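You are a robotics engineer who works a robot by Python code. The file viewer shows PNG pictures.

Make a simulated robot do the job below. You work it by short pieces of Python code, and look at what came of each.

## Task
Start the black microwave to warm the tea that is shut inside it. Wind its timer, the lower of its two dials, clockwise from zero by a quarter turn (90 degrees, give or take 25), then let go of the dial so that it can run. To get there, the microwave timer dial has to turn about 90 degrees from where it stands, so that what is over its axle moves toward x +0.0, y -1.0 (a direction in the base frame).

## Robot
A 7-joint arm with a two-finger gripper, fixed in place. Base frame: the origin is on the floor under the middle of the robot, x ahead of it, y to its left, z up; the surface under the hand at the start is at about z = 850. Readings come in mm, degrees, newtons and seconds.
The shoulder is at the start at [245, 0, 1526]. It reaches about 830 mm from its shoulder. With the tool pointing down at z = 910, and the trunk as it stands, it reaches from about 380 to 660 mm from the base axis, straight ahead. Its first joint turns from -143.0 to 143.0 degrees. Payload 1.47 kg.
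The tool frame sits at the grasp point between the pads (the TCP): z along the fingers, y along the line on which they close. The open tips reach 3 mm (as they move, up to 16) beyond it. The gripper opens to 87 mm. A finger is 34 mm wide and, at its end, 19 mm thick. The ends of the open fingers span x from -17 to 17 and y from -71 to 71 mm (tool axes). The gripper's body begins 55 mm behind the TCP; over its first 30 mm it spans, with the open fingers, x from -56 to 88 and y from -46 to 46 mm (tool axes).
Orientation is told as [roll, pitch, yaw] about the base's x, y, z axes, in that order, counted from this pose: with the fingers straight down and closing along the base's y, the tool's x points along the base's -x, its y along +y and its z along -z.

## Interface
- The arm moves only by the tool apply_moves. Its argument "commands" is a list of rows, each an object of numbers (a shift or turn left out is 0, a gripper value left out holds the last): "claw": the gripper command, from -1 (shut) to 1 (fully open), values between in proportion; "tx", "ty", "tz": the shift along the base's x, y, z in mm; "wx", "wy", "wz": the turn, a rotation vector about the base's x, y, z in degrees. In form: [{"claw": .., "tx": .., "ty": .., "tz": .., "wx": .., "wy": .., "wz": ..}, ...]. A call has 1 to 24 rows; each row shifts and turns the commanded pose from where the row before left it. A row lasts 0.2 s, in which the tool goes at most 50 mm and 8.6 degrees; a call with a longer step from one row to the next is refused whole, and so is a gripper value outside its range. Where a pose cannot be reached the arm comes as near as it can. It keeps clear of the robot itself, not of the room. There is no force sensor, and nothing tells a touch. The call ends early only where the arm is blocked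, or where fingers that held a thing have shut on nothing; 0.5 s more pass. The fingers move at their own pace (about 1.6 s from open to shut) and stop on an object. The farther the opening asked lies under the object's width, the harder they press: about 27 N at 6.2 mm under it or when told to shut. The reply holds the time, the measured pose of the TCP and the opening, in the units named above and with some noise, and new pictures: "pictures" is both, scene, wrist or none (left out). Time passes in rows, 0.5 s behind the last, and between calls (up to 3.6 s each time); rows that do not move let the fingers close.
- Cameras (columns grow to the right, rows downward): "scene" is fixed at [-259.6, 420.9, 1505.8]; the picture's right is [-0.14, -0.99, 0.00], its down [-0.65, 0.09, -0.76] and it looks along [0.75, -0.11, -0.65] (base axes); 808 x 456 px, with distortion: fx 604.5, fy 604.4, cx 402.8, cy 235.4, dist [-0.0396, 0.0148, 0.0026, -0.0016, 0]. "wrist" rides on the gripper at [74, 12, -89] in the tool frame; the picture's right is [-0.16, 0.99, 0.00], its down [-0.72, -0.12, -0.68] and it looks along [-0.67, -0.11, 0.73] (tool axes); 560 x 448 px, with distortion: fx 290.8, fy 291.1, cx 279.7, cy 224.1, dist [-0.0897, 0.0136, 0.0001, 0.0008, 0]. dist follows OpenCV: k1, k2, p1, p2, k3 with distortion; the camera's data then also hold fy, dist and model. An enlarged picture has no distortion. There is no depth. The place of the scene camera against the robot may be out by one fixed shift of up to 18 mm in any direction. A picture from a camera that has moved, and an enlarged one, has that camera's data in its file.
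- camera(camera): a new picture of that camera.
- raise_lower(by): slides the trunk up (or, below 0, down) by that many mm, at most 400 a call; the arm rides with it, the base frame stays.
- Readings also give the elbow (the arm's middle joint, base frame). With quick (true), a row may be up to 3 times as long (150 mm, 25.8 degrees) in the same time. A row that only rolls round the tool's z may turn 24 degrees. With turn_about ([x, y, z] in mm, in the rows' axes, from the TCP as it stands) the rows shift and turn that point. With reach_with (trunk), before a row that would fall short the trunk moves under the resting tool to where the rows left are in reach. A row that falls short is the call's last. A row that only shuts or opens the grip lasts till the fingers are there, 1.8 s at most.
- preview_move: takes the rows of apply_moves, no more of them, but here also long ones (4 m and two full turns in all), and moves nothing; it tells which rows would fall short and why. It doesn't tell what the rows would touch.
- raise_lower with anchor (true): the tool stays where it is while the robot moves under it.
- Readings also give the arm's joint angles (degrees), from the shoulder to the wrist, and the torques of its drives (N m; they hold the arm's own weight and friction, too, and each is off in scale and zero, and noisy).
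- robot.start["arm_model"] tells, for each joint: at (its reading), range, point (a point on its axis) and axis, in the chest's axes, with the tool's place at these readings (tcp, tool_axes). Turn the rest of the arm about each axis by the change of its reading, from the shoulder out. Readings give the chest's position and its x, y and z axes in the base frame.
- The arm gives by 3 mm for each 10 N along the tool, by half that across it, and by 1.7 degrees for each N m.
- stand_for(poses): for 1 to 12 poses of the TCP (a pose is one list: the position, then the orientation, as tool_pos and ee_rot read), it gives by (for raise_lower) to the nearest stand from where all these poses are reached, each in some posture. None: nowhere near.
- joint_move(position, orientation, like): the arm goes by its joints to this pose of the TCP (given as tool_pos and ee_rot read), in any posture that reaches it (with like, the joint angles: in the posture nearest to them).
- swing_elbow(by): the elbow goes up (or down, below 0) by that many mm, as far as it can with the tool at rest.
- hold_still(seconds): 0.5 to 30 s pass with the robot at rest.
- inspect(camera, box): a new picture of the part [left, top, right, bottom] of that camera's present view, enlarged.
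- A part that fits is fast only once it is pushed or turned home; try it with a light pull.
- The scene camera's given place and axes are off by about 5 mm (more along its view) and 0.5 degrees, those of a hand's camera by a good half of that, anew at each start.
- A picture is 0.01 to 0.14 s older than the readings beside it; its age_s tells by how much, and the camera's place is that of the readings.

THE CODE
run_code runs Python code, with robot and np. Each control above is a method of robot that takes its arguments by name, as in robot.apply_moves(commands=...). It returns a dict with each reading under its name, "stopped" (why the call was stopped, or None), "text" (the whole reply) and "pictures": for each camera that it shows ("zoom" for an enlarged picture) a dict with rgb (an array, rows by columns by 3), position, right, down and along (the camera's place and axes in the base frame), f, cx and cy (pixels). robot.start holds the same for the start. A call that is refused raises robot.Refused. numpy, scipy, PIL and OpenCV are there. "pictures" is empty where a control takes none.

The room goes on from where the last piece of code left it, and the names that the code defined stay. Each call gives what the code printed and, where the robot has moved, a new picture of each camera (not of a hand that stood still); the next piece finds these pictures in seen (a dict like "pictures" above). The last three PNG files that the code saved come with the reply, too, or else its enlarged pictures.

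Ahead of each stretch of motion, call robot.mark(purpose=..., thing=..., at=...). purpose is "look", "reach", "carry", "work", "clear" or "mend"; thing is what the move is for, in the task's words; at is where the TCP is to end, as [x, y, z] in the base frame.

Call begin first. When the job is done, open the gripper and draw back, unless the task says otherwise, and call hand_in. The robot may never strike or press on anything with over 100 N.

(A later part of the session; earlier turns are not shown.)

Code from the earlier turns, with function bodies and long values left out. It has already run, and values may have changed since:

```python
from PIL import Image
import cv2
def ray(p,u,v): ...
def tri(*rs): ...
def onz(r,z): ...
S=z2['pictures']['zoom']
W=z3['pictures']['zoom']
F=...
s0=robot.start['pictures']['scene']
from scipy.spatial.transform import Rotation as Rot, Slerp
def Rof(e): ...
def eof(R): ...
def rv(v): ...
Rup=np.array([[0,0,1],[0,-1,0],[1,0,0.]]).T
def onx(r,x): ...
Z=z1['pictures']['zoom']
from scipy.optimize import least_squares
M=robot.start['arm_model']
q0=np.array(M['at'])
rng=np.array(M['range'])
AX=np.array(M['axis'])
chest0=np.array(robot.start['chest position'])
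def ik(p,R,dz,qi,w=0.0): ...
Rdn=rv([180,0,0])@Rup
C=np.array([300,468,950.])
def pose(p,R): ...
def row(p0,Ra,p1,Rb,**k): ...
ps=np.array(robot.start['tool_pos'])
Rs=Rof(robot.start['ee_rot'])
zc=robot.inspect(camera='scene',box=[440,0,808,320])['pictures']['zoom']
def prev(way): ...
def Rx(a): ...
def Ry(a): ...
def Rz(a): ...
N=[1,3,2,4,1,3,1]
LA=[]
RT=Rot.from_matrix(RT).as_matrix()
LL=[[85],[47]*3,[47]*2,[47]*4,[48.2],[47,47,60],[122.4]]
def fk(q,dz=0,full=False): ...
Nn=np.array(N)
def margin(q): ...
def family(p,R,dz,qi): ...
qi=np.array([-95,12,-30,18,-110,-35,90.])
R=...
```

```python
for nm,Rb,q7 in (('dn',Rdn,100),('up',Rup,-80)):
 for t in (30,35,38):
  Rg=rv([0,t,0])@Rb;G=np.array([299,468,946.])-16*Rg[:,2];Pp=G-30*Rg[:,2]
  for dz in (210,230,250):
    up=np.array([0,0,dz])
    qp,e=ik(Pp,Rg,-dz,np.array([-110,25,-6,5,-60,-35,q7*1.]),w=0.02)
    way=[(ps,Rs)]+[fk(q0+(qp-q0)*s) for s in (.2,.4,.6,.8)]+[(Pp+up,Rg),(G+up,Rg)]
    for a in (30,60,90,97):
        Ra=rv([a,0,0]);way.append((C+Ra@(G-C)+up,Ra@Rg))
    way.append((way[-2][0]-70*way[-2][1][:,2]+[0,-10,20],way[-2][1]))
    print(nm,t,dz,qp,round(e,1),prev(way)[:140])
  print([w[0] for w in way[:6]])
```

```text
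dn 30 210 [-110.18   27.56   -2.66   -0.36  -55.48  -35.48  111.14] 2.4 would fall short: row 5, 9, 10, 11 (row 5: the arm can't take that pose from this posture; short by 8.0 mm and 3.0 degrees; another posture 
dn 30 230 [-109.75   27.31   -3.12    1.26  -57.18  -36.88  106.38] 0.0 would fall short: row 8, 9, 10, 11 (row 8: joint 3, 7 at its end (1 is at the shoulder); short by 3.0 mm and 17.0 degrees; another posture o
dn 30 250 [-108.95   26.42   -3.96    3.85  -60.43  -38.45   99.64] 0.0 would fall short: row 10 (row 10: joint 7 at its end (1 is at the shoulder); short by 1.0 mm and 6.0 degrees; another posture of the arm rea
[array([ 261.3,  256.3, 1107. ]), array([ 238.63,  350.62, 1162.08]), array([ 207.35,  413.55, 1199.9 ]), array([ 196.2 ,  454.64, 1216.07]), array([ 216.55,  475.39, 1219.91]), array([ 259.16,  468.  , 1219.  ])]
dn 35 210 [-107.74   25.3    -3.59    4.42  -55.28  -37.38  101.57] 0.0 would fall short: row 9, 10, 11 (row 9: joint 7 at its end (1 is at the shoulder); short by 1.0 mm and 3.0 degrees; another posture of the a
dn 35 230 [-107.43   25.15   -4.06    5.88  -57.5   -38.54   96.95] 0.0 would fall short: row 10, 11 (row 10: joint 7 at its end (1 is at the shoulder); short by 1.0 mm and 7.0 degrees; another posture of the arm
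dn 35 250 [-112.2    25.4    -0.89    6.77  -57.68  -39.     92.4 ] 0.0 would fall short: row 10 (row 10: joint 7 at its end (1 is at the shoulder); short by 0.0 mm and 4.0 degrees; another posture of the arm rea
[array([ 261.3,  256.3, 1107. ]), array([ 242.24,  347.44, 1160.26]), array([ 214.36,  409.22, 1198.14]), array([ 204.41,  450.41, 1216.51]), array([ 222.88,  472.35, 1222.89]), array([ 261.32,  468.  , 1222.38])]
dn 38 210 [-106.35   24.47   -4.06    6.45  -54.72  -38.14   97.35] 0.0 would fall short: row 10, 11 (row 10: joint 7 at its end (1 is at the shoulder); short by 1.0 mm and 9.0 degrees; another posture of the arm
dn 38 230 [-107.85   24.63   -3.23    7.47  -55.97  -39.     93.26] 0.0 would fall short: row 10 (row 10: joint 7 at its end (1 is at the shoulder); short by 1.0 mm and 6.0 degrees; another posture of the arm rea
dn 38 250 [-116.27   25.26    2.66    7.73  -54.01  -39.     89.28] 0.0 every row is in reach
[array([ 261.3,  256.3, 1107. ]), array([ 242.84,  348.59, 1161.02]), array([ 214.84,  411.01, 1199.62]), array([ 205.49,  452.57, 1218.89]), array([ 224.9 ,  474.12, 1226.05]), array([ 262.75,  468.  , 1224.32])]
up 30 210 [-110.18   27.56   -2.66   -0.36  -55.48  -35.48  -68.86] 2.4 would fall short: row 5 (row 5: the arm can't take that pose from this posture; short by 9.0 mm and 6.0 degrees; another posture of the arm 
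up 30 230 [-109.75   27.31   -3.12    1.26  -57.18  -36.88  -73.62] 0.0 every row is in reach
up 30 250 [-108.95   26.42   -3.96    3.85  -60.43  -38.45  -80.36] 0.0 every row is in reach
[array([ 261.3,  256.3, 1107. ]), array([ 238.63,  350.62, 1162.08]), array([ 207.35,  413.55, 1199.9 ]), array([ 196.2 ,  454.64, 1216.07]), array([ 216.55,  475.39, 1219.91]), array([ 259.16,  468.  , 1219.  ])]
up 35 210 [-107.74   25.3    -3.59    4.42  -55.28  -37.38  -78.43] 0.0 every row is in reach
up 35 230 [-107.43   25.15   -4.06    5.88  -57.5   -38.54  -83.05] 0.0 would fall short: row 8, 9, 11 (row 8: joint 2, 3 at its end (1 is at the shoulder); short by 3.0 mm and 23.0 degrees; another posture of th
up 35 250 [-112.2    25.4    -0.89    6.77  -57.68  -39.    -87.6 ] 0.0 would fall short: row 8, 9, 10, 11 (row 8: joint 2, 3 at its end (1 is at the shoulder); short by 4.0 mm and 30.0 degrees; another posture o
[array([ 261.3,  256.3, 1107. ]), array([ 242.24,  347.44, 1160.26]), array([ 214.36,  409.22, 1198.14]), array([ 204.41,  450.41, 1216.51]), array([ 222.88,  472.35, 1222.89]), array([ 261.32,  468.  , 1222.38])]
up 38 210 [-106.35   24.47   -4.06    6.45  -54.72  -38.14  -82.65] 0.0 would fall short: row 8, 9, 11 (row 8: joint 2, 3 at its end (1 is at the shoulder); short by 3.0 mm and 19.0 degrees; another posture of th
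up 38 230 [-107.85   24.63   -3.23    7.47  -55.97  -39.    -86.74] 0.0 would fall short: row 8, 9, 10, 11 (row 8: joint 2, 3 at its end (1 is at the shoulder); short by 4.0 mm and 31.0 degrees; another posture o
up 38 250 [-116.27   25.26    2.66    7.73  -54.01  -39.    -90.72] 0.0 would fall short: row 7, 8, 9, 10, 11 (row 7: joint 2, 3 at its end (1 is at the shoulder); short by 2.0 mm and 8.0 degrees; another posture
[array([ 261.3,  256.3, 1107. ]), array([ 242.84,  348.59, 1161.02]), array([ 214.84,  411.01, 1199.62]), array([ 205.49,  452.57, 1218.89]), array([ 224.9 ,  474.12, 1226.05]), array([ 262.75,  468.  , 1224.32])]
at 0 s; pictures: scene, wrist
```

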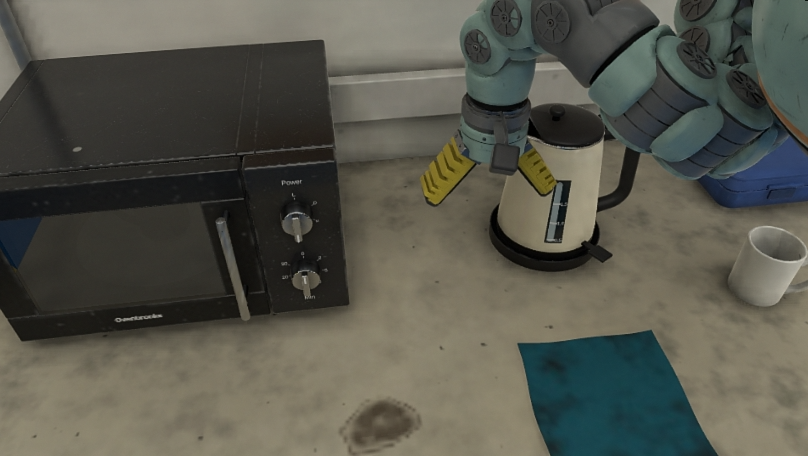

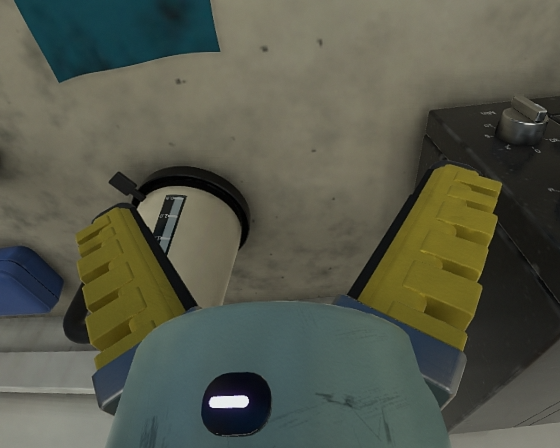

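```python
def proj(p,X):
    d=np.atleast_2d(X)-p['position'];c=np.c_[d@p['right'],d@p['down'],d@p['along']]
    K=np.array([[p['f'],0,p['cx']],[0,p.get('fy',p['f']),p['cy']],[0,0,1]])
    return cv2.projectPoints(c,np.zeros(3),np.zeros(3),K,np.array(p.get('dist',np.zeros(5)),float))[0][:,0]
im=zc['rgb'].copy()
pts=fk(q0,0,True)[2]
for X in pts[2:]:
    d=X-zc['position'];d/=np.linalg.norm(d);a=np.cross(d,[0,0,1]);a/=np.linalg.norm(a);b=np.cross(d,a)
    cir=np.array([X+45*(a*np.cos(s)+b*np.sin(s)) for s in np.linspace(0,6.28,40)])
    cv2.polylines(im,[proj(zc,cir).astype(np.int32)],True,(255,0,0),1)
    cv2.circle(im,tuple(proj(zc,X)[0].astype(int)),3,(255,255,0),-1)
Image.fromarray(im).save('z0.png')
for t,dz in ((35,230),(35,245),(38,230)):
    Rg=rv([0,t,0])@Rdn;G=np.array([299,468,946.])-16*Rg[:,2]
    q,e=ik(G,Rg,-dz,np.array([-110,25,-2,5,-56,-37,98.]),w=.02)
    for a in range(0,91,5):
        Ra=rv([a,0,0]);q,e=ik(C+Ra@(G-C),Ra@Rg,-dz,q,w=.02)
        pp=fk(q,-dz,True)[2]
        if a%30==0:print(t,dz,a,q,round(e,1),pp[pp[:-1,2].argmin()])
```

```text
35 230 0 [-109.26   23.46   -0.86    7.34  -56.62  -37.52   93.83] 0.0 [ 185.63  468.   1025.38]
35 230 30 [-114.02   15.43    0.45   17.49  -63.64  -35.41  103.78] 0.0 [155.02 209.68 999.78]
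35 230 60 [-117.34   10.55    1.66   20.4   -69.89  -30.87  131.15] 0.0 [169.76 166.24 957.77]
35 230 90 [-117.87    8.78    1.32   17.87  -86.41  -27.36  172.  ] 0.4 [157.15 185.78 929.32]
35 245 0 [-109.6    23.58   -0.75    8.09  -57.75  -38.17   90.85] 0.0 [ 185.63  468.   1025.38]
35 245 30 [-114.17   15.81    0.47   17.95  -64.45  -35.87  101.06] 0.0 [153.17 212.71 990.05]
35 245 60 [-117.19   10.84    1.51   21.05  -70.3   -31.21  127.88] 0.0 [167.77 169.35 946.72]
35 245 90 [-122.29    8.63    4.88   18.82  -80.01  -28.29  168.59] 0.0 [162.29 189.21 919.09]
38 230 0 [-108.2    23.11   -1.05    8.58  -54.93  -38.01   91.15] 0.0 [ 189.94  468.   1031.21]
38 230 30 [-112.95   14.98    0.14   18.79  -61.74  -35.55  100.78] 0.0 [158.67 207.7  997.81]
38 230 60 [-116.03    9.75    1.11   21.81  -68.21  -30.31  127.91] 0.0 [174.09 160.07 953.79]
38 230 90 [-121.79    7.56    4.91   19.12  -79.43  -27.19  170.58] 0.0 [170.62 179.07 924.82]
at 0 s; pictures: z0.png
```

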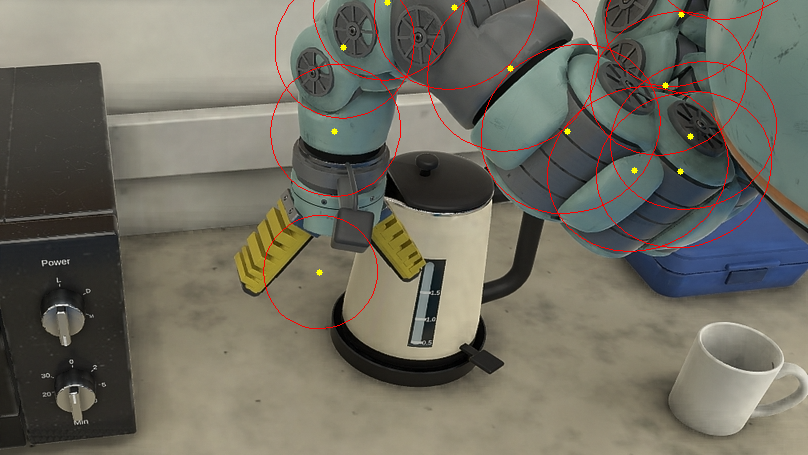

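```python
def mkway(mid,Rm,t,dz):
    Rg=rv([0,t,0])@Rdn;G=np.array([299,468,946.])-16*Rg[:,2];up=np.array([0,0,dz])
    way=[(ps,Rs),(mid,Rm),(mid+up,Rm),(G-25*Rg[:,2]+up,Rg),(G+up,Rg)]
    for a in (30,60,90,95):
        Ra=rv([a,0,0]);way.append((C+Ra@(G-C)+up,Ra@Rg))
    return way
for mid in ([250,440,1040],[250,450,1060],[250,440,1010],[250,460,1030]):
  for tm,yaw in ((35,15),(35,25),(25,25),(30,35)):
    mid=np.array(mid,float);Rm=rv([0,0,yaw])@rv([0,tm,0])@Rdn
    qm,e=ik(mid,Rm,0,np.array([-95,15,-20,10,-80,-33,90.]),w=.02)
    print(mid,tm,yaw,qm,round(e,1))
    for dz in (220,235):print('   ',dz,prev(mkway(mid,Rm,35,dz))[:125])
```

```text
[ 250.  440. 1040.] 35 15 [-94.93  16.67 -13.28   6.3  -69.87 -31.66 107.39] 0.0
    220 would fall short: row 3, 8 (row 3: joint 6 at its end (1 is at the shoulder); short by 64.0 mm and 13.0 degrees; another post
    235 would fall short: row 3, 4, 8 (row 3: joint 6 at its end (1 is at the shoulder); short by 67.0 mm and 14.0 degrees; another p
[ 250.  440. 1040.] 35 25 [-92.85  11.92 -15.66  11.72 -80.04 -29.12  91.47] 0.0
    220 would fall short: row 8 (row 8: joint 7 at its end (1 is at the shoulder); short by 2.0 mm and 6.0 degrees; another posture o
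    235 would fall short: row 3, 8 (row 3: joint 6 at its end (1 is at the shoulder); short by 31.0 mm and 10.0 degrees; another post
[ 250.  440. 1040.] 25 25 [-98.73  13.2  -12.51   8.37 -84.13 -29.6  104.17] 0.0
    220 would fall short: row 8 (row 8: joint 7 at its end (1 is at the shoulder); short by 2.0 mm and 6.0 degrees; another posture o
    235 would fall short: row 8 (row 8: joint 7 at its end (1 is at the shoulder); short by 1.0 mm and 4.0 degrees; another posture o
[ 250.  440. 1040.] 30 35 [-96.55   8.64 -14.29  14.86 -84.97 -25.62  83.97] 0.0
    220 would fall short: row 8 (row 8: joint 7 at its end (1 is at the shoulder); short by 1.0 mm and 7.0 degrees; another posture o
    235 would fall short: row 8 (row 8: joint 7 at its end (1 is at the shoulder); short by 1.0 mm and 4.0 degrees; another posture o
[ 250.  450. 1060.] 35 15 [-94.21  17.34 -13.8    6.66 -69.92 -32.26 104.38] 0.0
    220 would fall short: row 2, 3, 8 (row 2: joint 6 at its end (1 is at the shoulder); short by 9.0 mm and 0.0 degrees; another pos
    235 would fall short: row 2, 3, 4, 8 (row 2: joint 6 at its end (1 is at the shoulder); short by 23.0 mm and 0.0 degrees; another
[ 250.  450. 1060.] 35 25 [-92.21  12.66 -16.27  12.01 -80.07 -29.68  88.39] 0.0
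    220 would fall short: row 8 (row 8: joint 7 at its end (1 is at the shoulder); short by 2.0 mm and 6.0 degrees; another posture o
    235 would fall short: row 8 (row 8: joint 7 at its end (1 is at the shoulder); short by 1.0 mm and 4.0 degrees; another posture o
[ 250.  450. 1060.] 25 25 [-97.92  13.6  -13.14   9.1  -84.53 -29.93  99.99] 0.0
    220 would fall short: row 8 (row 8: joint 7 at its end (1 is at the shoulder); short by 2.0 mm and 6.0 degrees; another posture o
    235 would fall short: row 8 (row 8: joint 7 at its end (1 is at the shoulder); short by 1.0 mm and 4.0 degrees; another posture o
[ 250.  450. 1060.] 30 35 [-95.88   9.29 -15.01  15.32 -84.92 -26.04  80.16] 0.0
    220 would fall short: row 8 (row 8: joint 7 at its end (1 is at the shoulder); short by 1.0 mm and 7.0 degrees; another posture o
    235 would fall short: row 8 (row 8: joint 7 at its end (1 is at the shoulder); short by 1.0 mm and 4.0 degrees; another posture o
[ 250.  440. 1010.] 35 15 [-109.13   20.09   -3.97    0.37  -57.78  -27.98  120.12] 0.2
    220 would fall short: row 8 (row 8: joint 7 at its end (1 is at the shoulder); short by 2.0 mm and 6.0 degrees; another posture o
    235 would fall short: row 3, 4, 8 (row 3: joint 6 at its end (1 is at the shoulder); short by 34.0 mm and 11.0 degrees; another p
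[ 250.  440. 1010.] 35 25 [-93.23  13.11 -13.89   8.5  -77.05 -28.07 100.97] 0.0
    220 would fall short: row 8 (row 8: joint 7 at its end (1 is at the shoulder); short by 2.0 mm and 6.0 degrees; another posture o
    235 would fall short: row 8 (row 8: joint 7 at its end (1 is at the shoulder); short by 1.0 mm and 4.0 degrees; another posture o
[ 250.  440. 1010.] 25 25 [-102.93   15.92   -9.11    3.22  -77.89  -28.44  117.9 ] 0.0
    220 would fall short: row 8 (row 8: joint 7 at its end (1 is at the shoulder); short by 1.0 mm and 7.0 degrees; another posture o
    235 would fall short: row 8 (row 8: joint 7 at its end (1 is at the shoulder); short by 0.0 mm and 4.0 degrees; another posture o
[ 250.  440. 1010.] 30 35 [-96.36   9.5  -12.74  11.99 -84.06 -24.97  93.23] 0.0
    220 would fall short: row 8 (row 8: joint 7 at its end (1 is at the shoulder); short by 1.0 mm and 7.0 degrees; another posture o
    235 would fall short: row 8 (row 8: joint 7 at its end (1 is at the shoulder); short by 0.0 mm and 4.0 degrees; another posture o
[ 250.  460. 1030.] 35 15 [-111.04   21.55   -2.21   -0.26  -56.14  -27.52  117.64] 3.3
    220 would fall short: row 1, 8 (row 1: the arm can't take that pose from this posture; short by 5.0 mm and 1.0 degrees; another p
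    235 would fall short: row 1, 8 (row 1: the arm can't take that pose from this posture; short by 5.0 mm and 1.0 degrees; another p
[ 250.  460. 1030.] 35 25 [-92.6   15.07 -13.83   7.35 -74.72 -28.38 100.34] 0.0
    220 would fall short: row 8 (row 8: joint 7 at its end (1 is at the shoulder); short by 2.0 mm and 6.0 degrees; another posture o
    235 would fall short: row 8 (row 8: joint 7 at its end (1 is at the shoulder); short by 0.0 mm and 4.0 degrees; another posture o
[ 250.  460. 1030.] 25 25 [-104.18   17.88   -7.94    2.06  -75.13  -28.21  116.98] 0.0
    220 would fall short: row 8 (row 8: joint 7 at its end (1 is at the shoulder); short by 2.0 mm and 6.0 degrees; another posture o
    235 would fall short: row 8 (row 8: joint 7 at its end (1 is at the shoulder); short by 0.0 mm and 4.0 degrees; another posture o
[ 250.  460. 1030.] 30 35 [-94.8   11.01 -13.26  11.39 -83.12 -25.3   90.96] 0.0
    220 would fall short: row 8 (row 8: joint 7 at its end (1 is at the shoulder); short by 1.0 mm and 7.0 degrees; another posture o
    235 would fall short: row 8 (row 8: joint 7 at its end (1 is at the shoulder); short by 0.0 mm and 4.0 degrees; another posture o
at 0 s; pictures: scene, wrist
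```

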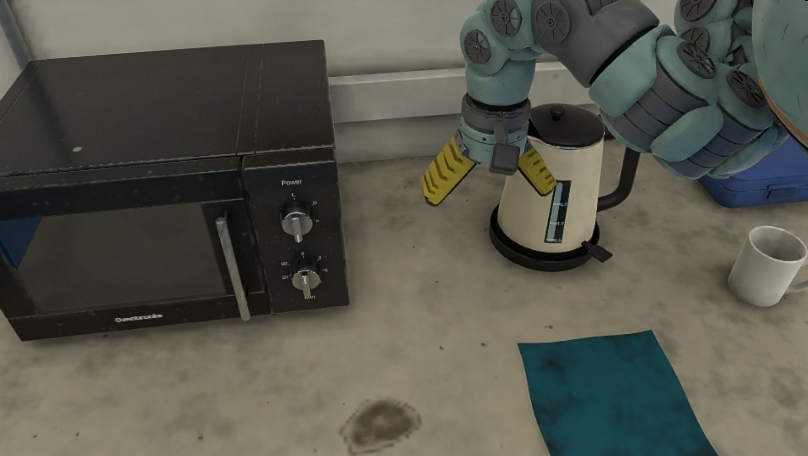

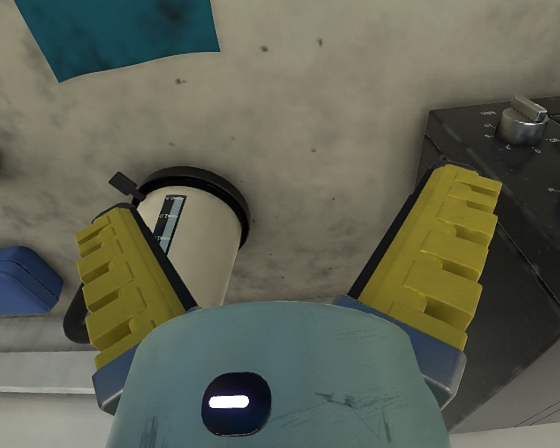

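```python
def path(way,step=30,ang=7,claw=None):
    rows=[]
    for (p0,Ra),(p1,Rb) in zip(way[:-1],way[1:]):
        r=row(p0,Ra,p1,Rb)
        n=int(max(1,np.ceil(np.linalg.norm(np.array(p1)-p0)/step),np.ceil(np.linalg.norm([r['wx'],r['wy'],r['wz']])/ang)))
        for i in range(n):
            d={k:v/n for k,v in r.items()}
            if claw is not None:d['claw']=claw
            rows.append(d)
    return rows
mid=np.array([248,450,1015.]);Rm=rv([0,0,25])@rv([0,34,0])@Rdn
print(prev(mkway(mid,Rm,35,235)[:-1]))
rows=path([(ps,Rs),(mid,Rm)],claw=-0.36)
pv=robot.preview_move(commands=rows)['text'];print(len(rows),pv)
if pv.startswith('every'):
    robot.mark(purpose='reach',thing='microwave timer dial',at=mid.tolist())
    r1=robot.apply_moves(commands=rows);print(r1['text'])
```

```text
every row is in reach
9 every row is in reach
time: 2.4
tool_pos: [247.3, 448.6, 1016.8]
ee_rot: [-0.5, -55.8, 25.4]
opening: 28.8
joint angles: [-92.9, 14.7, -13.8, 6.6, -76.1, -28.1, 104.1]
joint torques: [0.28, 11.42, -2.32, 2.33, -1.67, -0.15, -0.12]
elbow: [135.5, 230.9, 1193.0]
joints allow a turn about the tool's z of: [70.0, -310.0]
trunk travel left (down, up): [-816.0, 424.0]
chest position: [0.4, 1.2, 1440.8]
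chest axes: [[1.0, 0.0, 0.0001], [0.0, 1.0, -0.0001], [-0.0001, 0.0001, 1.0]]
at 2 s; pictures: scene, wrist
```

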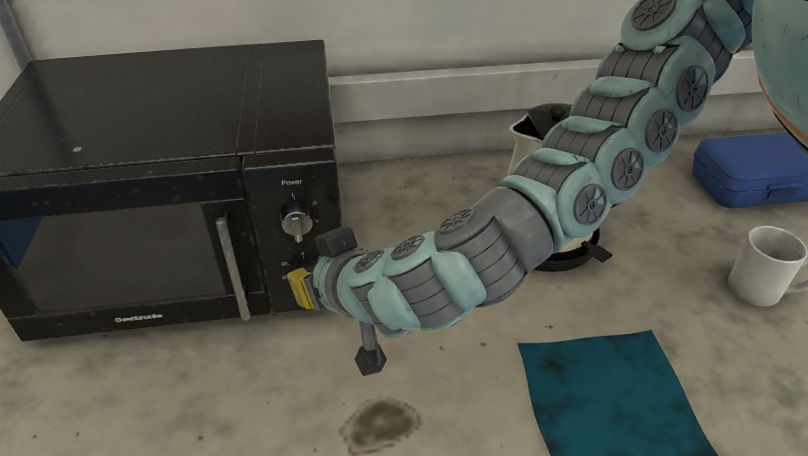

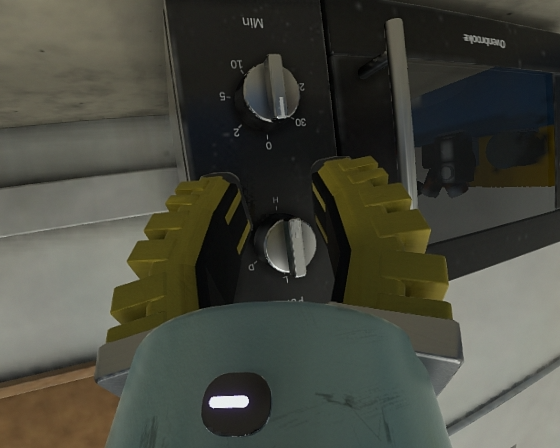

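```python
w1=seen['wrist'];s1=seen['scene']
W1=robot.inspect(camera='wrist',box=[190,35,340,155])['pictures']['zoom']
W1f=robot.inspect(camera='wrist',box=[170,130,390,300])['pictures']['zoom']
S1=robot.inspect(camera='scene',box=[250,200,420,320])['pictures']['zoom']
for i,p in enumerate((W1,W1f,S1)):
    im=Image.fromarray(p['rgb'])
    (im.resize((im.width*2,im.height*2),Image.LANCZOS) if i<2 else im).save(f'z{i}.png')
```

```text
at 2 s; pictures: z0.png, z1.png, z2.png
```

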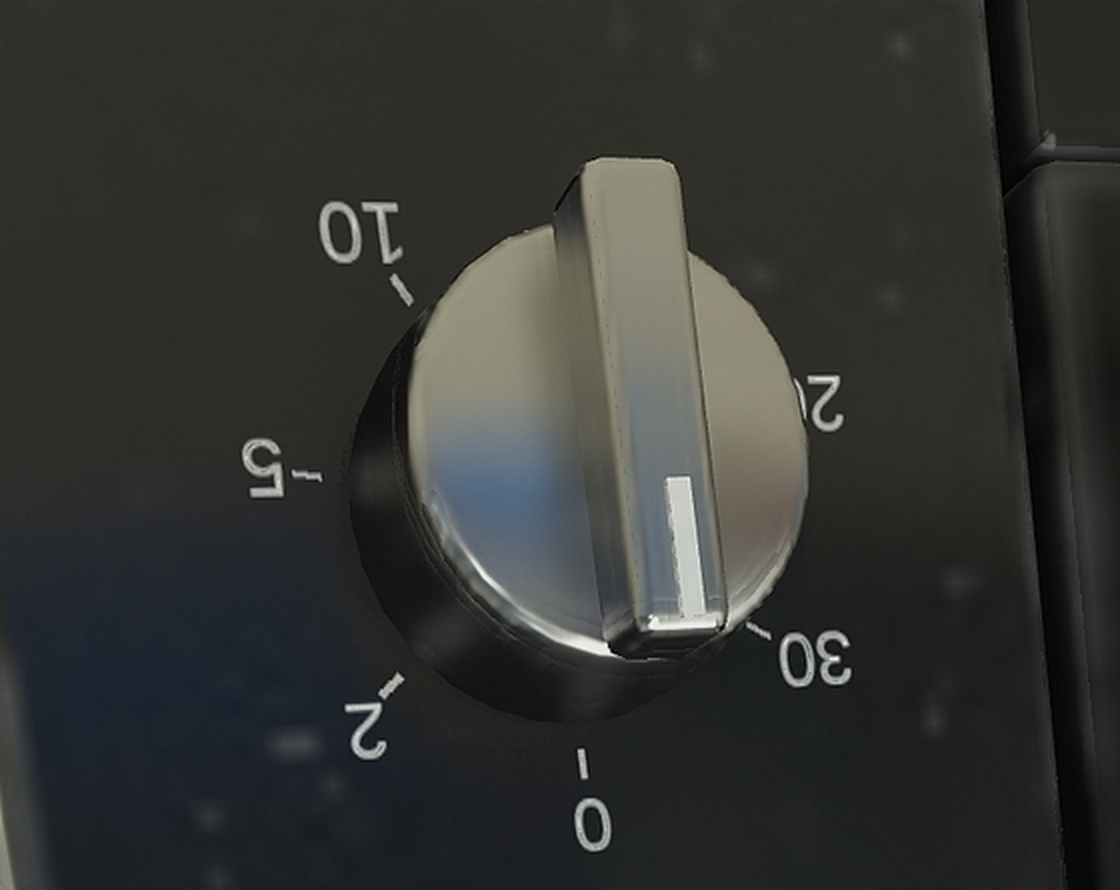

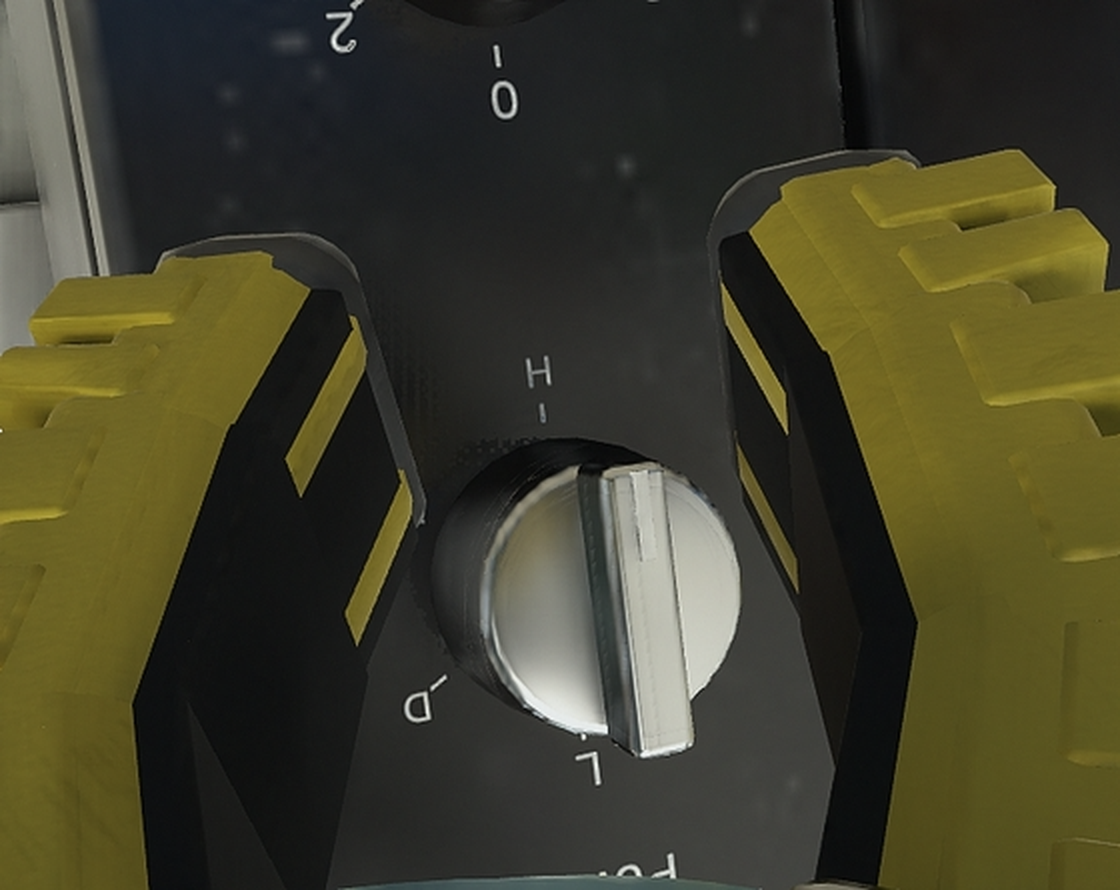

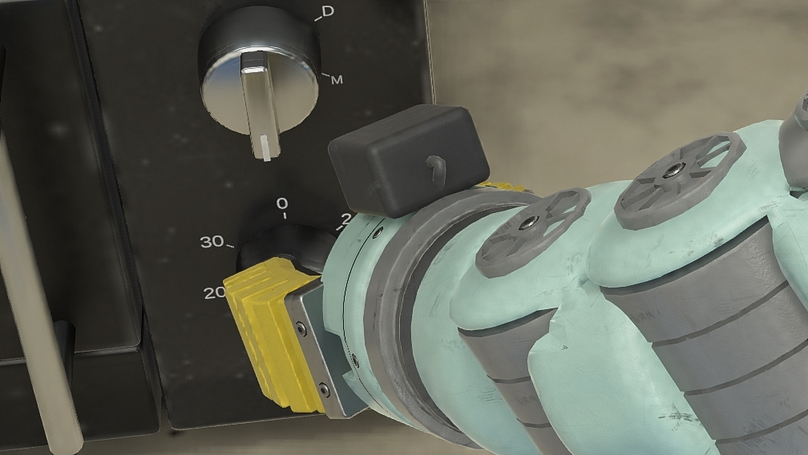

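```python
F1={'t0':(583,764),'t2':(392,686),'t5':(307,475),'t30':(758,631),'mtop':(693,617),'mbot':(678,478),'barbot':(630,158),'0':(592,825)}
h=lambda u,v:((u+.5)/2-.5,(v+.5)/2-.5)
for k in F1:
    X,e=tri(ray(W1,*h(*F1[k])),ray(W,*F[k][1]));X2,e2=tri(ray(W1,*h(*F1[k])),ray(S,*F[k][0]))
    print(k,X,round(e[0],2),'| scene',X2,round(e2[0],2))
print('bar root top',tri(ray(W1,*h(607,650)),ray(W,383,211)))
print('bar root bot',tri(ray(W1,*h(554,215)),ray(W,276,152)))
# fingers in tool frame
p1=np.array(r1['tool_pos']);R1=Rof(r1['ee_rot'])
def tray(p,u,v,pp,RR):
    o,d=ray(p,u,v);return RR.T@(o-pp),RR.T@d
mir=np.array([1,-1,1])
for nm,a,b in (('pad end outer',(310,289),(750,231)),('pad end inner',(341,292),(721,243)),('yellow strip',(354,317),(722,283)),('step',(232,425),(830,352)),('kink',(134,706),(916,623)),('cap',(318,236),(745,176)),('far strip',(402,470),(736,437)),('far strip end',(358,645),(798,592)),('ytip',(268,254),(785,185))):
    ra=tray(W1f,*h(*a),p1,R1);rb=tray(W1f,*h(*b),p1,R1)
    print(nm,tri((ra[0]*mir,ra[1]*mir),rb))
for uv in ((357,278),(426,500),(420,525),(341,292)):
    o,d=tray(W1f,*h(*uv),p1,R1)
    print(uv,[o+d*(y-o[1])/d[1] for y in (-14.4,-16)])
```

```text
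t0 [336.73 477.13 971.74] 1.05 | scene [320.56 469.24 976.2 ] 3.31
t2 [336.59 458.86 963.21] 1.0 | scene [320.82 452.11 968.23] 3.73
t5 [336.81 453.74 943.61] 0.86 | scene [319.16 446.92 950.8 ] 3.72
t30 [336.7  497.65 959.79] 1.13 | scene [319.52 488.17 965.64] 2.83
mtop [302.85 477.08 966.06] 0.98 | scene [286.69 468.42 971.73] 2.92
mbot [303.31 477.3  954.69] 1.12 | scene [285.76 468.33 962.04] 2.79
barbot [304.93 477.41 929.16] 0.78 | scene [285.26 467.74 940.15] 2.5
0 [336.37 477.1  977.75] 1.09 | scene [321.1  469.54 981.57] 3.3
bar root top (array([313.61, 472.88, 965.93]), [np.float64(1.0842042228334332), np.float64(1.0842042228338693)])
bar root bot (array([314.83, 473.76, 929.47]), [np.float64(0.7747793733759906), np.float64(0.7747793733760895)])
pad end outer (array([14.01, 16.73,  4.74]), [np.float64(0.054018473961752314), np.float64(0.054018473961755416)])
pad end inner (array([13.2 , 14.54,  4.96]), [np.float64(0.07930016732446092), np.float64(0.07930016732445738)])
yellow strip (array([10.09, 14.29,  5.1 ]), [np.float64(0.5531107794276646), np.float64(0.5531107794276644)])
step (array([13.43, 20.55, -9.98]), [np.float64(0.07014540628448562), np.float64(0.07014540628449592)])
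kink (array([ 14.3 ,  21.67, -35.15]), [np.float64(0.023253357660270375), np.float64(0.023253357660269498)])
cap (array([13.97, 17.09, 12.41]), [np.float64(0.021855544929862632), np.float64(0.02185554492986281)])
far strip (array([-5.67, 14.19,  4.97]), [np.float64(0.3012453642039305), np.float64(0.3012453642039178)])
far strip end (array([ -9.04,  17.33, -10.74]), [np.float64(0.21040954446474333), np.float64(0.21040954446473645)])
ytip (array([16.3 , 19.64,  6.72]), [np.float64(0.08971666234365457), np.float64(0.08971666234366052)])
(357, 278) [array([ 11.  , -14.4 ,  10.12]), array([  7.2, -16. ,  16. ])]
(426, 500) [array([-14.07, -14.4 ,  10.59]), array([-19.39, -16.  ,  16.5 ])]
(420, 525) [array([-12.99, -14.4 ,   6.17]), array([-18.24, -16.  ,  11.81])]
(341, 292) [array([ 13.57, -14.4 ,   4.53]), array([  9.93, -16.  ,  10.07])]
at 2 s; pictures: none, as the robot has not moved
```

```python
X={k:tri(ray(W1,*h(*F1[k])),ray(W,*F[k][1]))[0] for k in F1}
sh=[]
for k in X:
    o,d=ray(S,*F[k][0]);v=X[k]-o;sh.append(v-d*(v@d))
sh=np.mean(sh,0);print('scene shift',sh)
def shifted(p):q=dict(p);q['position']=p['position']+sh;return q
S1c=shifted(S1);Sc=shifted(S);Zc=shifted(Z)
for nm,a,b in (('box front top',(430,104),(329,143)),('box rear top',(468,109),(368,150)),('box rear bottom',(490,175),(392,217))):
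    ra=tray(S1c,*a,p1,R1);rb=tray(S1c,*b,p1,R1)
    print(nm,tri((ra[0]*mir,ra[1]*mir),rb),onx(ra,-56),onx(rb,-56))
def circ(p,uvs,x):
    Y=np.array([onx(ray(p,*uv),x)[1:] for uv in uvs])
    s=least_squares(lambda c:np.linalg.norm(Y-c[:2],axis=1)-c[2],np.r_[Y.mean(0),19]);return s.x,np.abs(s.fun).max()
print('face',circ(W1,[h(*u) for u in [(500,242),(440,300),(410,400),(432,520),(500,610),(590,655),(760,590),(807,470),(785,355),(730,280)]],314.5))
print('base',circ(W1,[h(*u) for u in [(380,375),(350,480),(370,590),(440,675),(560,722),(660,700)]],336.7))
print('upper face',circ(W1f,[h(*u) for u in [(560,470),(500,530),(480,610),(510,690),(590,734),(720,665),(741,585),(710,500)]],314))
print('upper bar',tri(ray(W1f,*h(640,470)),ray(S1c,267,161)),tri(ray(W1f,*h(648,560)),ray(S1c,264,136)),'L',tri(ray(W1f,*h(438,683)),ray(S1c,318,19)))
print('handle',tri(ray(w1,394,20),ray(Zc,246,453)))
# panel direction: bottom edge & logo
print('logo',tri(ray(w1,484,41),ray(shifted(s0),139,318)))
print([onz(ray(shifted(s0),*uv),868) for uv in [(349,305),(22,340)]])
print([onz(ray(shifted(s0),*uv),1125) for uv in [(334,146),(0,175),(324,40)]])
```

```text
scene shift [ 3.46 10.01  4.44]
box front top (array([-57.75,  15.49, -66.65]), [np.float64(0.2431354638851849), np.float64(0.24313546388518442)]) [-56.   -18.98 -56.81] [-56.    11.56 -53.52]
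box rear top (array([-56.82,  14.93, -95.47]), [np.float64(0.005998244693718677), np.float64(0.00599824469369029)]) [-56.   -16.81 -90.38] [-56.    13.35 -90.46]
box rear bottom (array([-37.92,  14.82, -95.01]), [np.float64(0.04219916608057279), np.float64(0.042199166080534825)]) [ -56.     19.37 -187.67] [ -56.     44.27 -188.04]
face (array([477.26, 948.71,  18.44]), np.float64(0.5025136502069039))
base (array([478.32, 948.19,  20.27]), np.float64(0.26577924295923694))
upper face (array([ 476.91, 1045.81,   18.44]), np.float64(0.10615615737330941))
upper bar (array([ 300.9 ,  477.34, 1027.92]), [np.float64(0.09707721164192762), np.float64(0.0970772116419338)]) (array([ 300.4 ,  476.93, 1038.9 ]), [np.float64(0.24273268308526194), np.float64(0.2427326830851969)]) L (array([ 333.87,  456.93, 1057.53]), [np.float64(0.5432252363311283), np.float64(0.5432252363311398)])
handle (array([294.26, 559.84, 909.12]), [np.float64(0.4175573866310686), np.float64(0.41755738663116754)])
logo (array([332.03, 707.33, 892.79]), [np.float64(0.20007166372933022), np.float64(0.20007166372932536)])
[array([338.69, 423.33, 868.  ]), array([337.51, 871.21, 868.  ])]
[array([ 355.46,  424.87, 1125.  ]), array([ 352.27,  798.85, 1125.  ]), array([ 667.01,  423.19, 1125.  ])]
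at 2 s; pictures: none, as the robot has not moved
```

```python
C=np.array([321,477.4,948.5]);G=np.array([312.5,477.4,946.])
def mkway2(t,dz,a0=0,amax=96):
    Rg=rv([a0,0,0])@rv([0,t,0])@Rdn;up=np.array([0,0,dz])
    way=[(mid,Rm),(mid+up,Rm),(G-35*Rg[:,2]+up,Rg),(G+up,Rg)]
    for a in (30,60,90,amax):
        Ra=rv([a,0,0]);way.append((C+Ra@(G-C)+up,Ra@Rg))
    way.append((way[-2][0]-90*way[-2][1][:,2]+[0,0,10],way[-2][1]))
    return way
for t in (30,33,35):
    for dz in (215,230,245):
        print(t,dz,prev(mkway2(t,dz))[:125])
        Rg=rv([0,t,0])@Rdn
        q,e=ik(G-35*Rg[:,2],Rg,-dz,np.array([-112,25,0,5,-56,-37,98.]),w=.02);print('    pre',q,round(e,1))
        for a in range(0,91,5):
            Ra=rv([a,0,0]);q,e=ik(C+Ra@(G-C),Ra@Rg,-dz,q,w=.02)
        pp=fk(q,-dz,True)[2];print('    end',q,round(e,1),pp[pp[:-1,2].argmin()])
```

```text
30 215 would fall short: row 2, 3, 6, 7, 8 (row 2: the arm can't take that pose from this posture; short by 4.0 mm and 1.0 degrees; 
    pre [-107.3    27.55   -2.6    -0.44  -56.32  -34.53  109.67] 3.2
    end [-111.94   10.28    0.31   16.1   -85.59  -26.77  172.  ] 13.9 [165.09 205.65 952.18]
30 230 would fall short: row 6, 7, 8 (row 6: joint 7 at its end (1 is at the shoulder); short by 1.0 mm and 3.0 degrees; another pos
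    pre [-107.37   28.14   -2.6    -0.45  -56.54  -35.05  108.22] 1.1
    end [-112.54   10.65    0.63   16.11  -86.24  -27.08  172.  ] 8.0 [163.25 209.65 941.32]
30 245 would fall short: row 7, 8 (row 7: joint 7 at its end (1 is at the shoulder); short by 1.0 mm and 7.0 degrees; another postur
    pre [-110.77   27.51   -0.43    1.46  -57.81  -35.91  102.68] 0.0
    end [-113.18   11.05    1.02   16.09  -86.79  -27.38  172.  ] 2.1 [161.44 213.93 930.78]
33 215 would fall short: row 5, 6, 7, 8 (row 5: joint 3, 7 at its end (1 is at the shoulder); short by 2.0 mm and 16.0 degrees; anot
    pre [-106.79   27.89   -2.34   -0.26  -53.92  -34.51  108.29] 0.4
    end [-111.36    9.54    0.25   16.76  -85.89  -25.76  172.  ] 10.6 [169.59 199.08 947.2 ]
33 230 would fall short: row 7, 8 (row 7: joint 7 at its end (1 is at the shoulder); short by 0.0 mm and 8.0 degrees; another postur
    pre [-110.82   26.58    0.18    2.73  -55.37  -35.81  100.92] 0.0
    end [-112.03    9.88    0.62   16.81  -86.42  -26.07  172.  ] 4.7 [167.98 202.94 936.04]
33 245 would fall short: row 7, 8 (row 7: joint 7 at its end (1 is at the shoulder); short by 0.0 mm and 5.0 degrees; another postur
    pre [-111.58   26.25    0.56    4.18  -56.57  -36.71   96.73] 0.0
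    end [-120.34    9.91    6.8    16.99  -76.99  -27.44  171.72] 0.0 [174.41 207.99 926.28]
35 215 would fall short: row 6, 7, 8 (row 6: joint 7 at its end (1 is at the shoulder); short by 0.0 mm and 4.0 degrees; another pos
    pre [-110.16   26.27    0.22    2.76  -53.24  -35.33  101.74] 0.0
    end [-110.9     9.04    0.19   17.21  -86.08  -25.04  172.  ] 8.5 [172.75 194.6  943.96]
35 230 would fall short: row 7, 8 (row 7: joint 7 at its end (1 is at the shoulder); short by 0.0 mm and 7.0 degrees; another postur
    pre [-110.88   25.84    0.55    4.38  -54.4   -36.37   97.4 ] 0.0
    end [-111.64    9.36    0.62   17.29  -86.5   -25.37  172.  ] 2.6 [171.35 198.36 932.62]
35 245 would fall short: row 7 (row 7: joint 7 at its end (1 is at the shoulder); short by 1.0 mm and 4.0 degrees; another posture o
    pre [-111.28   25.8     0.7     5.38  -55.49  -37.14   94.08] 0.0
    end [-119.61    9.22    6.73   17.85  -76.31  -26.81  170.33] 0.0 [179.39 202.67 922.82]
at 2 s; pictures: scene, wrist
```

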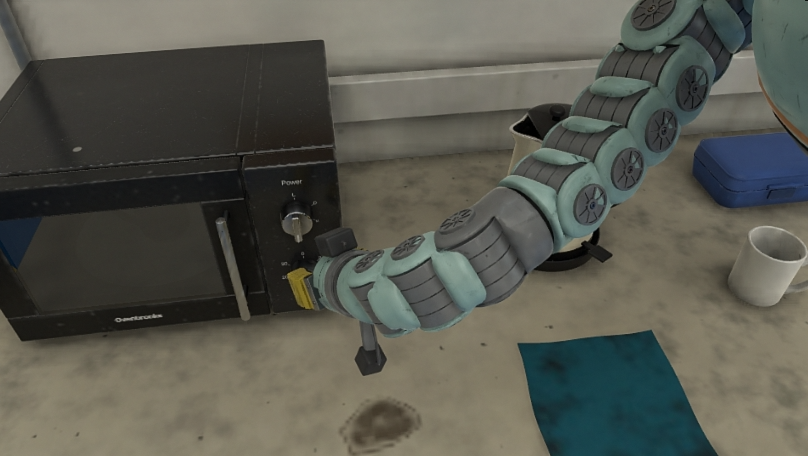

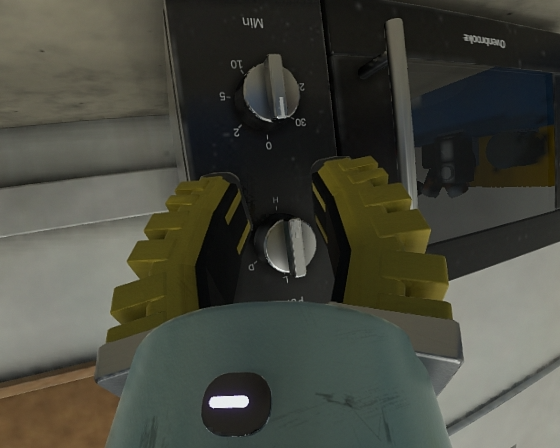

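```python
robot.mark(purpose='reach',thing='microwave timer dial',at=mid.tolist())
r2=robot.raise_lower(by=-245,anchor=True);print(r2['text'])
p2=np.array(r2['tool_pos']);R2=Rof(r2['ee_rot'])
for a0 in (0,-3):
    Rg=rv([a0,0,0])@rv([0,35,0])@Rdn
    way=[(p2,R2),(G-35*Rg[:,2],Rg),(G,Rg)]
    for a in (30,60,90,94):
        Ra=rv([a,0,0]);way.append((C+Ra@(G-C),Ra@Rg))
    print(a0,prev(way))
```

```text
time: 7.0
tool_pos: [249.1, 450.1, 1015.6]
ee_rot: [-0.1, -56.1, 25.3]
opening: 28.8
joint angles: [-94.7, 16.9, -22.7, 18.8, -94.9, -35.4, 52.9]
joint torques: [-0.31, 11.16, -1.98, 1.7, -1.38, 0.53, -0.03]
elbow: [96.3, 233.5, 1054.3]
trunk travel left (down, up): [-571.0, 669.0]
chest position: [-0.3, 0.1, 1198.5]
chest axes: [[1.0, 0.0, 0.0], [0.0, 1.0, 0.0], [0.0, 0.0, 1.0]]
0 every row is in reach
-3 every row is in reach
at 7 s; pictures: scene, wrist
```

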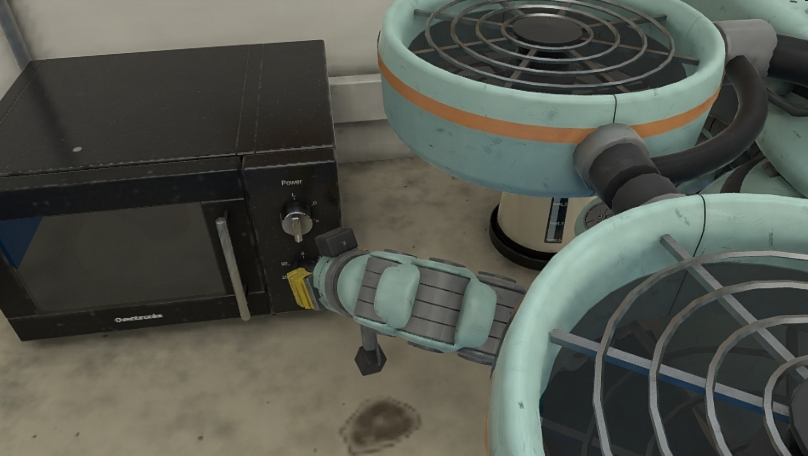

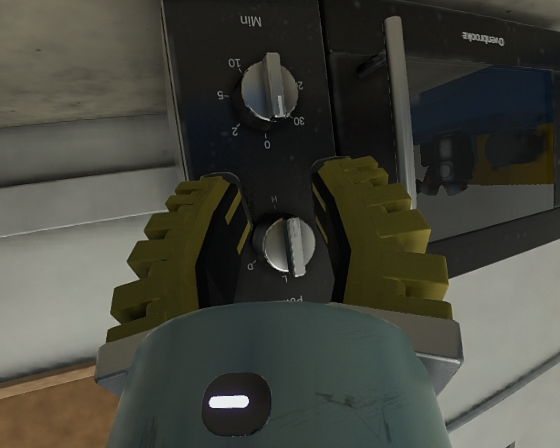

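```python
W2=robot.inspect(camera='wrist',box=[190,35,340,155])['pictures']['zoom']
Rg=rv([0,35,0])@Rdn;Pp=G-33*Rg[:,2]
rows=path([(mid,Rm),(Pp,Rg)],step=15,ang=5,claw=0.27)
pv=robot.preview_move(commands=rows)['text'];print(len(rows),pv)
if pv.startswith('every'):
    robot.mark(purpose='reach',thing='microwave timer dial',at=Pp.tolist())
    r3=robot.apply_moves(commands=rows);print(Pp,r3['text'])
    W3=robot.inspect(camera='wrist',box=[180,100,380,260])['pictures']['zoom']
    im=Image.fromarray(W3['rgb']);im.resize((im.width*2,im.height*2),Image.LANCZOS).save('z0.png')
```

```text
6 every row is in reach
[285.47 477.4  964.93] time: 8.8
tool_pos: [287.0, 475.5, 967.1]
ee_rot: [-0.5, -55.1, 0.4]
opening: 56.9
joint angles: [-95.0, 26.4, -10.2, 4.2, -58.4, -38.0, 98.7]
joint torques: [-0.64, 13.89, -0.55, 3.76, -1.59, -0.05, 0.0]
elbow: [141.6, 316.8, 1100.4]
joints allow a turn about the tool's z of: [70.0, -280.0]
trunk travel left (down, up): [-571.0, 669.0]
chest position: [-0.4, -0.0, 1198.5]
chest axes: [[1.0, 0.0, -0.0001], [0.0, 1.0, -0.0001], [0.0001, 0.0001, 1.0]]
at 9 s; pictures: scene, wrist, z0.png
```

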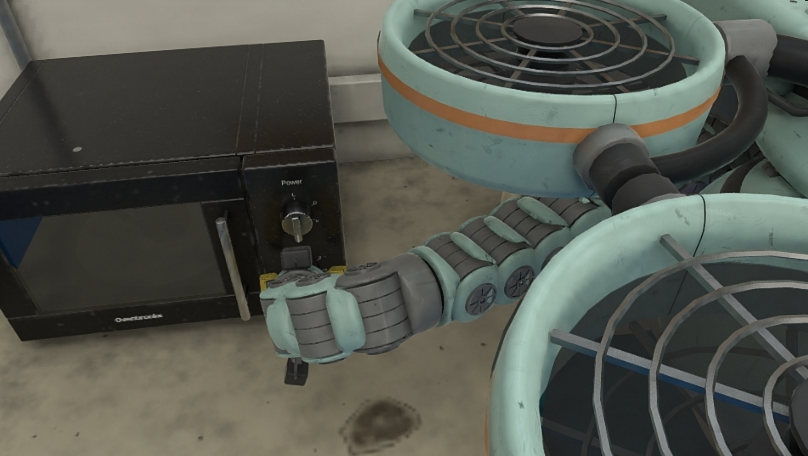

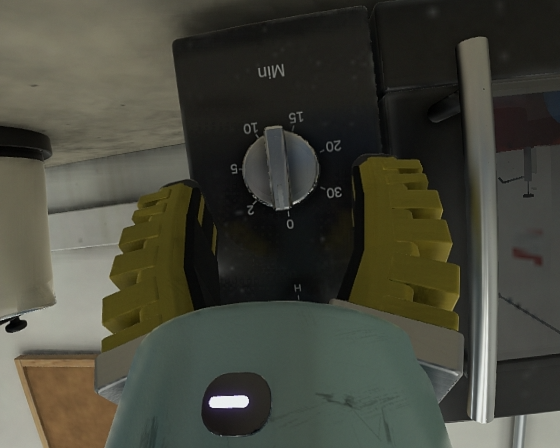

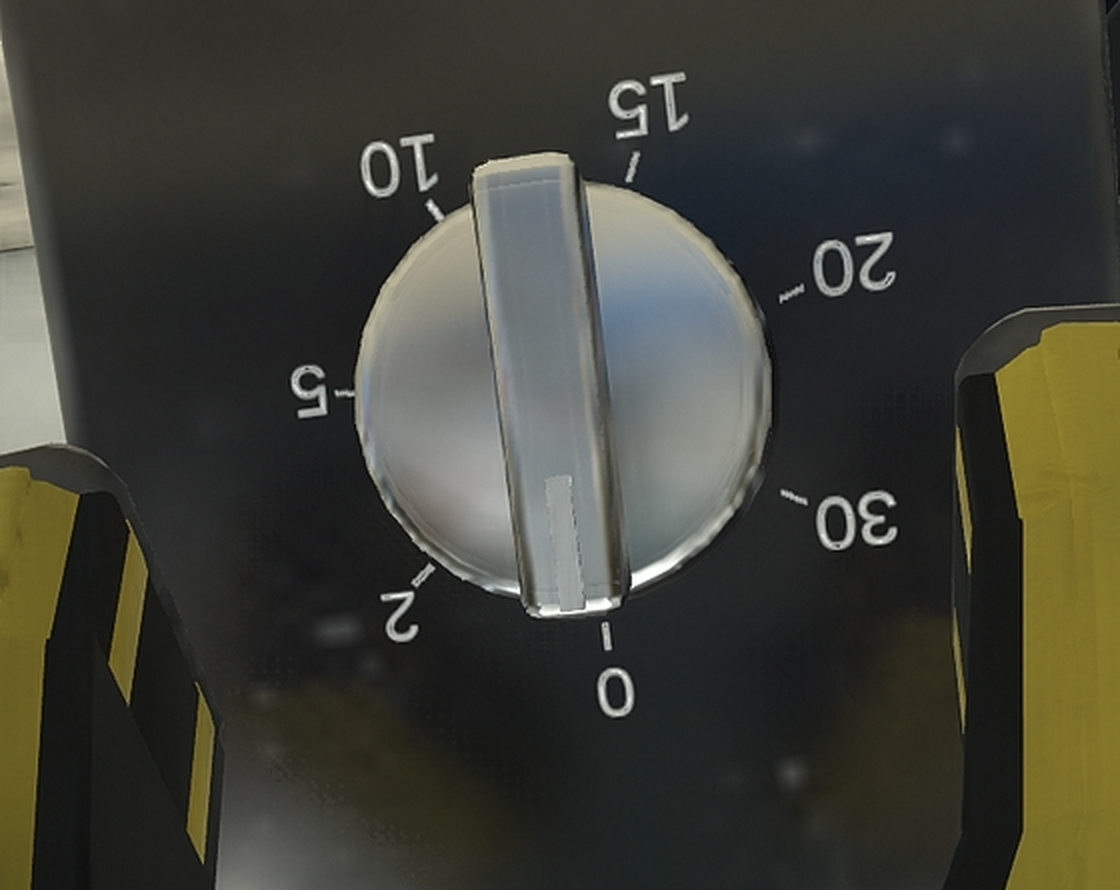

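```python
F3={'t0':(606,636),'t2':(423,576),'t5':(345,394),'t30':(794,497),'mtop':(572,610),'mbot':(558,477),'barbot':(524,157),'0':(616,692)}
print(W3['position'],W3['along'],seen['wrist']['position'],seen['wrist']['along'])
for k in F3:
    a=ray(W3,*h(*F3[k]));b=ray(W1,*h(*F1[k]));c=ray(W,*F[k][1])
    print(k,tri(a,b)[0],tri(a,c)[0],tri(a,b,c)[0],np.round(tri(a,b,c)[1],1))
print('ticks',circ(W3,[h(*u) for u in [(606,636),(423,576),(345,394),(794,497),(791,293),(633,167),(436,211)]],336))
print('face',circ(W3,[h(*u) for u in [(356,400),(385,280),(450,212),(620,186),(715,246),(767,350),(755,480),(690,560),(470,582),(385,498)]],314.5))
for i in range(3):
    c=robot.camera(camera='wrist');print(c['text'],c['pictures']['wrist']['position'],c['pictures']['wrist']['along'])
print('expected cam',Pp+Rg@np.array([74,12,-89]))
p3=np.array(r3['tool_pos']);R3=Rof(r3['ee_rot'])
for nm,a,b in (('pad end outer',(81,493),(995,372)),('pad end inner',(113,492),(960,380)),('step',(49,639),(1021,520))):
    ra=tray(W3,*h(*a),p3,R3);rb=tray(W3,*h(*b),p3,R3)
    print(nm,tri((ra[0]*mir,ra[1]*mir),rb))
```

```text
[171.  487.9 956.6] [ 0.99 -0.11  0.13] [171.  487.9 956.6] [ 0.99 -0.11  0.13]
t0 [331.09 475.92 972.99] [335.83 475.11 972.94] [335.5  476.01 972.7 ] [0.7 1.5 1.1]
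t2 [330.8  458.08 964.68] [335.58 456.83 964.46] [335.29 457.78 964.22] [0.8 1.5 1. ]
t5 [330.42 452.84 945.66] [335.63 451.55 944.96] [335.34 452.51 944.74] [1.  1.6 0.8]
t30 [331.66 496.23 961.33] [336.04 495.89 960.83] [335.69 496.65 960.72] [0.6 1.4 1.2]
mtop [298.48 475.93 967.32] [302.27 475.17 967.13] [301.84 476.   966.95] [0.7 1.4 1. ]
mbot [298.44 476.11 956.52] [302.67 475.26 955.97] [302.19 476.14 955.81] [0.7 1.5 1.2]
barbot [300.95 476.34 931.14] [304.4  475.81 930.11] [304.05 476.45 930.1 ] [0.6 1.2 0.7]
0 [331.43 476.18 978.82] [335.61 475.34 978.81] [335.31 476.17 978.61] [0.7 1.4 1.2]
ticks (array([475.31, 949.02,  24.21]), np.float64(0.09937536511011302))
face (array([475.65, 949.04,  18.74]), np.float64(0.18392528061519897))
taken [171.  487.9 956.6] [ 0.99 -0.11  0.13]
taken [171.  487.9 956.6] [ 0.99 -0.11  0.13]
taken [171.  487.9 956.6] [ 0.99 -0.11  0.13]
expected cam [170.12 489.4  955.36]
pad end outer (array([14.19, 32.38,  4.18]), [np.float64(0.12166426486072592), np.float64(0.12166426486071898)])
pad end inner (array([13.97, 30.04,  4.11]), [np.float64(0.11066310848970254), np.float64(0.11066310848969975)])
step (array([ 14.31,  30.65, -12.33]), [np.float64(0.10744438492671123), np.float64(0.10744438492671841)])
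at 9 s; pictures: none, as the robot has not moved
```

```python
d=np.array([24.2,-0.5,-19.8])
rows=path([(p3,Rg),(p3+d,Rg)],step=8)
pv=robot.preview_move(commands=rows)['text'];print(len(rows),pv)
if pv.startswith('every'):
    robot.mark(purpose='reach',thing='microwave timer dial',at=(p3+d).tolist())
    r4=robot.apply_moves(commands=rows);print(r4['text'])
    W4=robot.inspect(camera='wrist',box=[170,120,390,296])['pictures']['zoom']
    im=Image.fromarray(W4['rgb']);im.resize((im.width*2,im.height*2),Image.LANCZOS).save('z0.png')
    S4=robot.inspect(camera='scene',box=[240,190,380,310])['pictures']['zoom'];Image.fromarray(S4['rgb']).save('z1.png')
```

```text
4 every row is in reach
time: 10.2
tool_pos: [310.5, 476.9, 947.8]
ee_rot: [-0.5, -55.1, 0.4]
opening: 56.9
joint angles: [-92.8, 24.7, -9.8, 5.4, -60.3, -37.0, 96.7]
joint torques: [-0.78, 13.17, -0.3, 3.87, -1.67, -0.25, -0.04]
elbow: [159.5, 313.3, 1077.5]
joints allow a turn about the tool's z of: [80.0, -290.0]
trunk travel left (down, up): [-571.0, 669.0]
chest position: [-0.3, 0.1, 1198.5]
chest axes: [[1.0, 0.0, 0.0], [0.0, 1.0, 0.0], [0.0, 0.0, 1.0]]
at 10 s; pictures: scene, wrist, z0.png, z1.png
```

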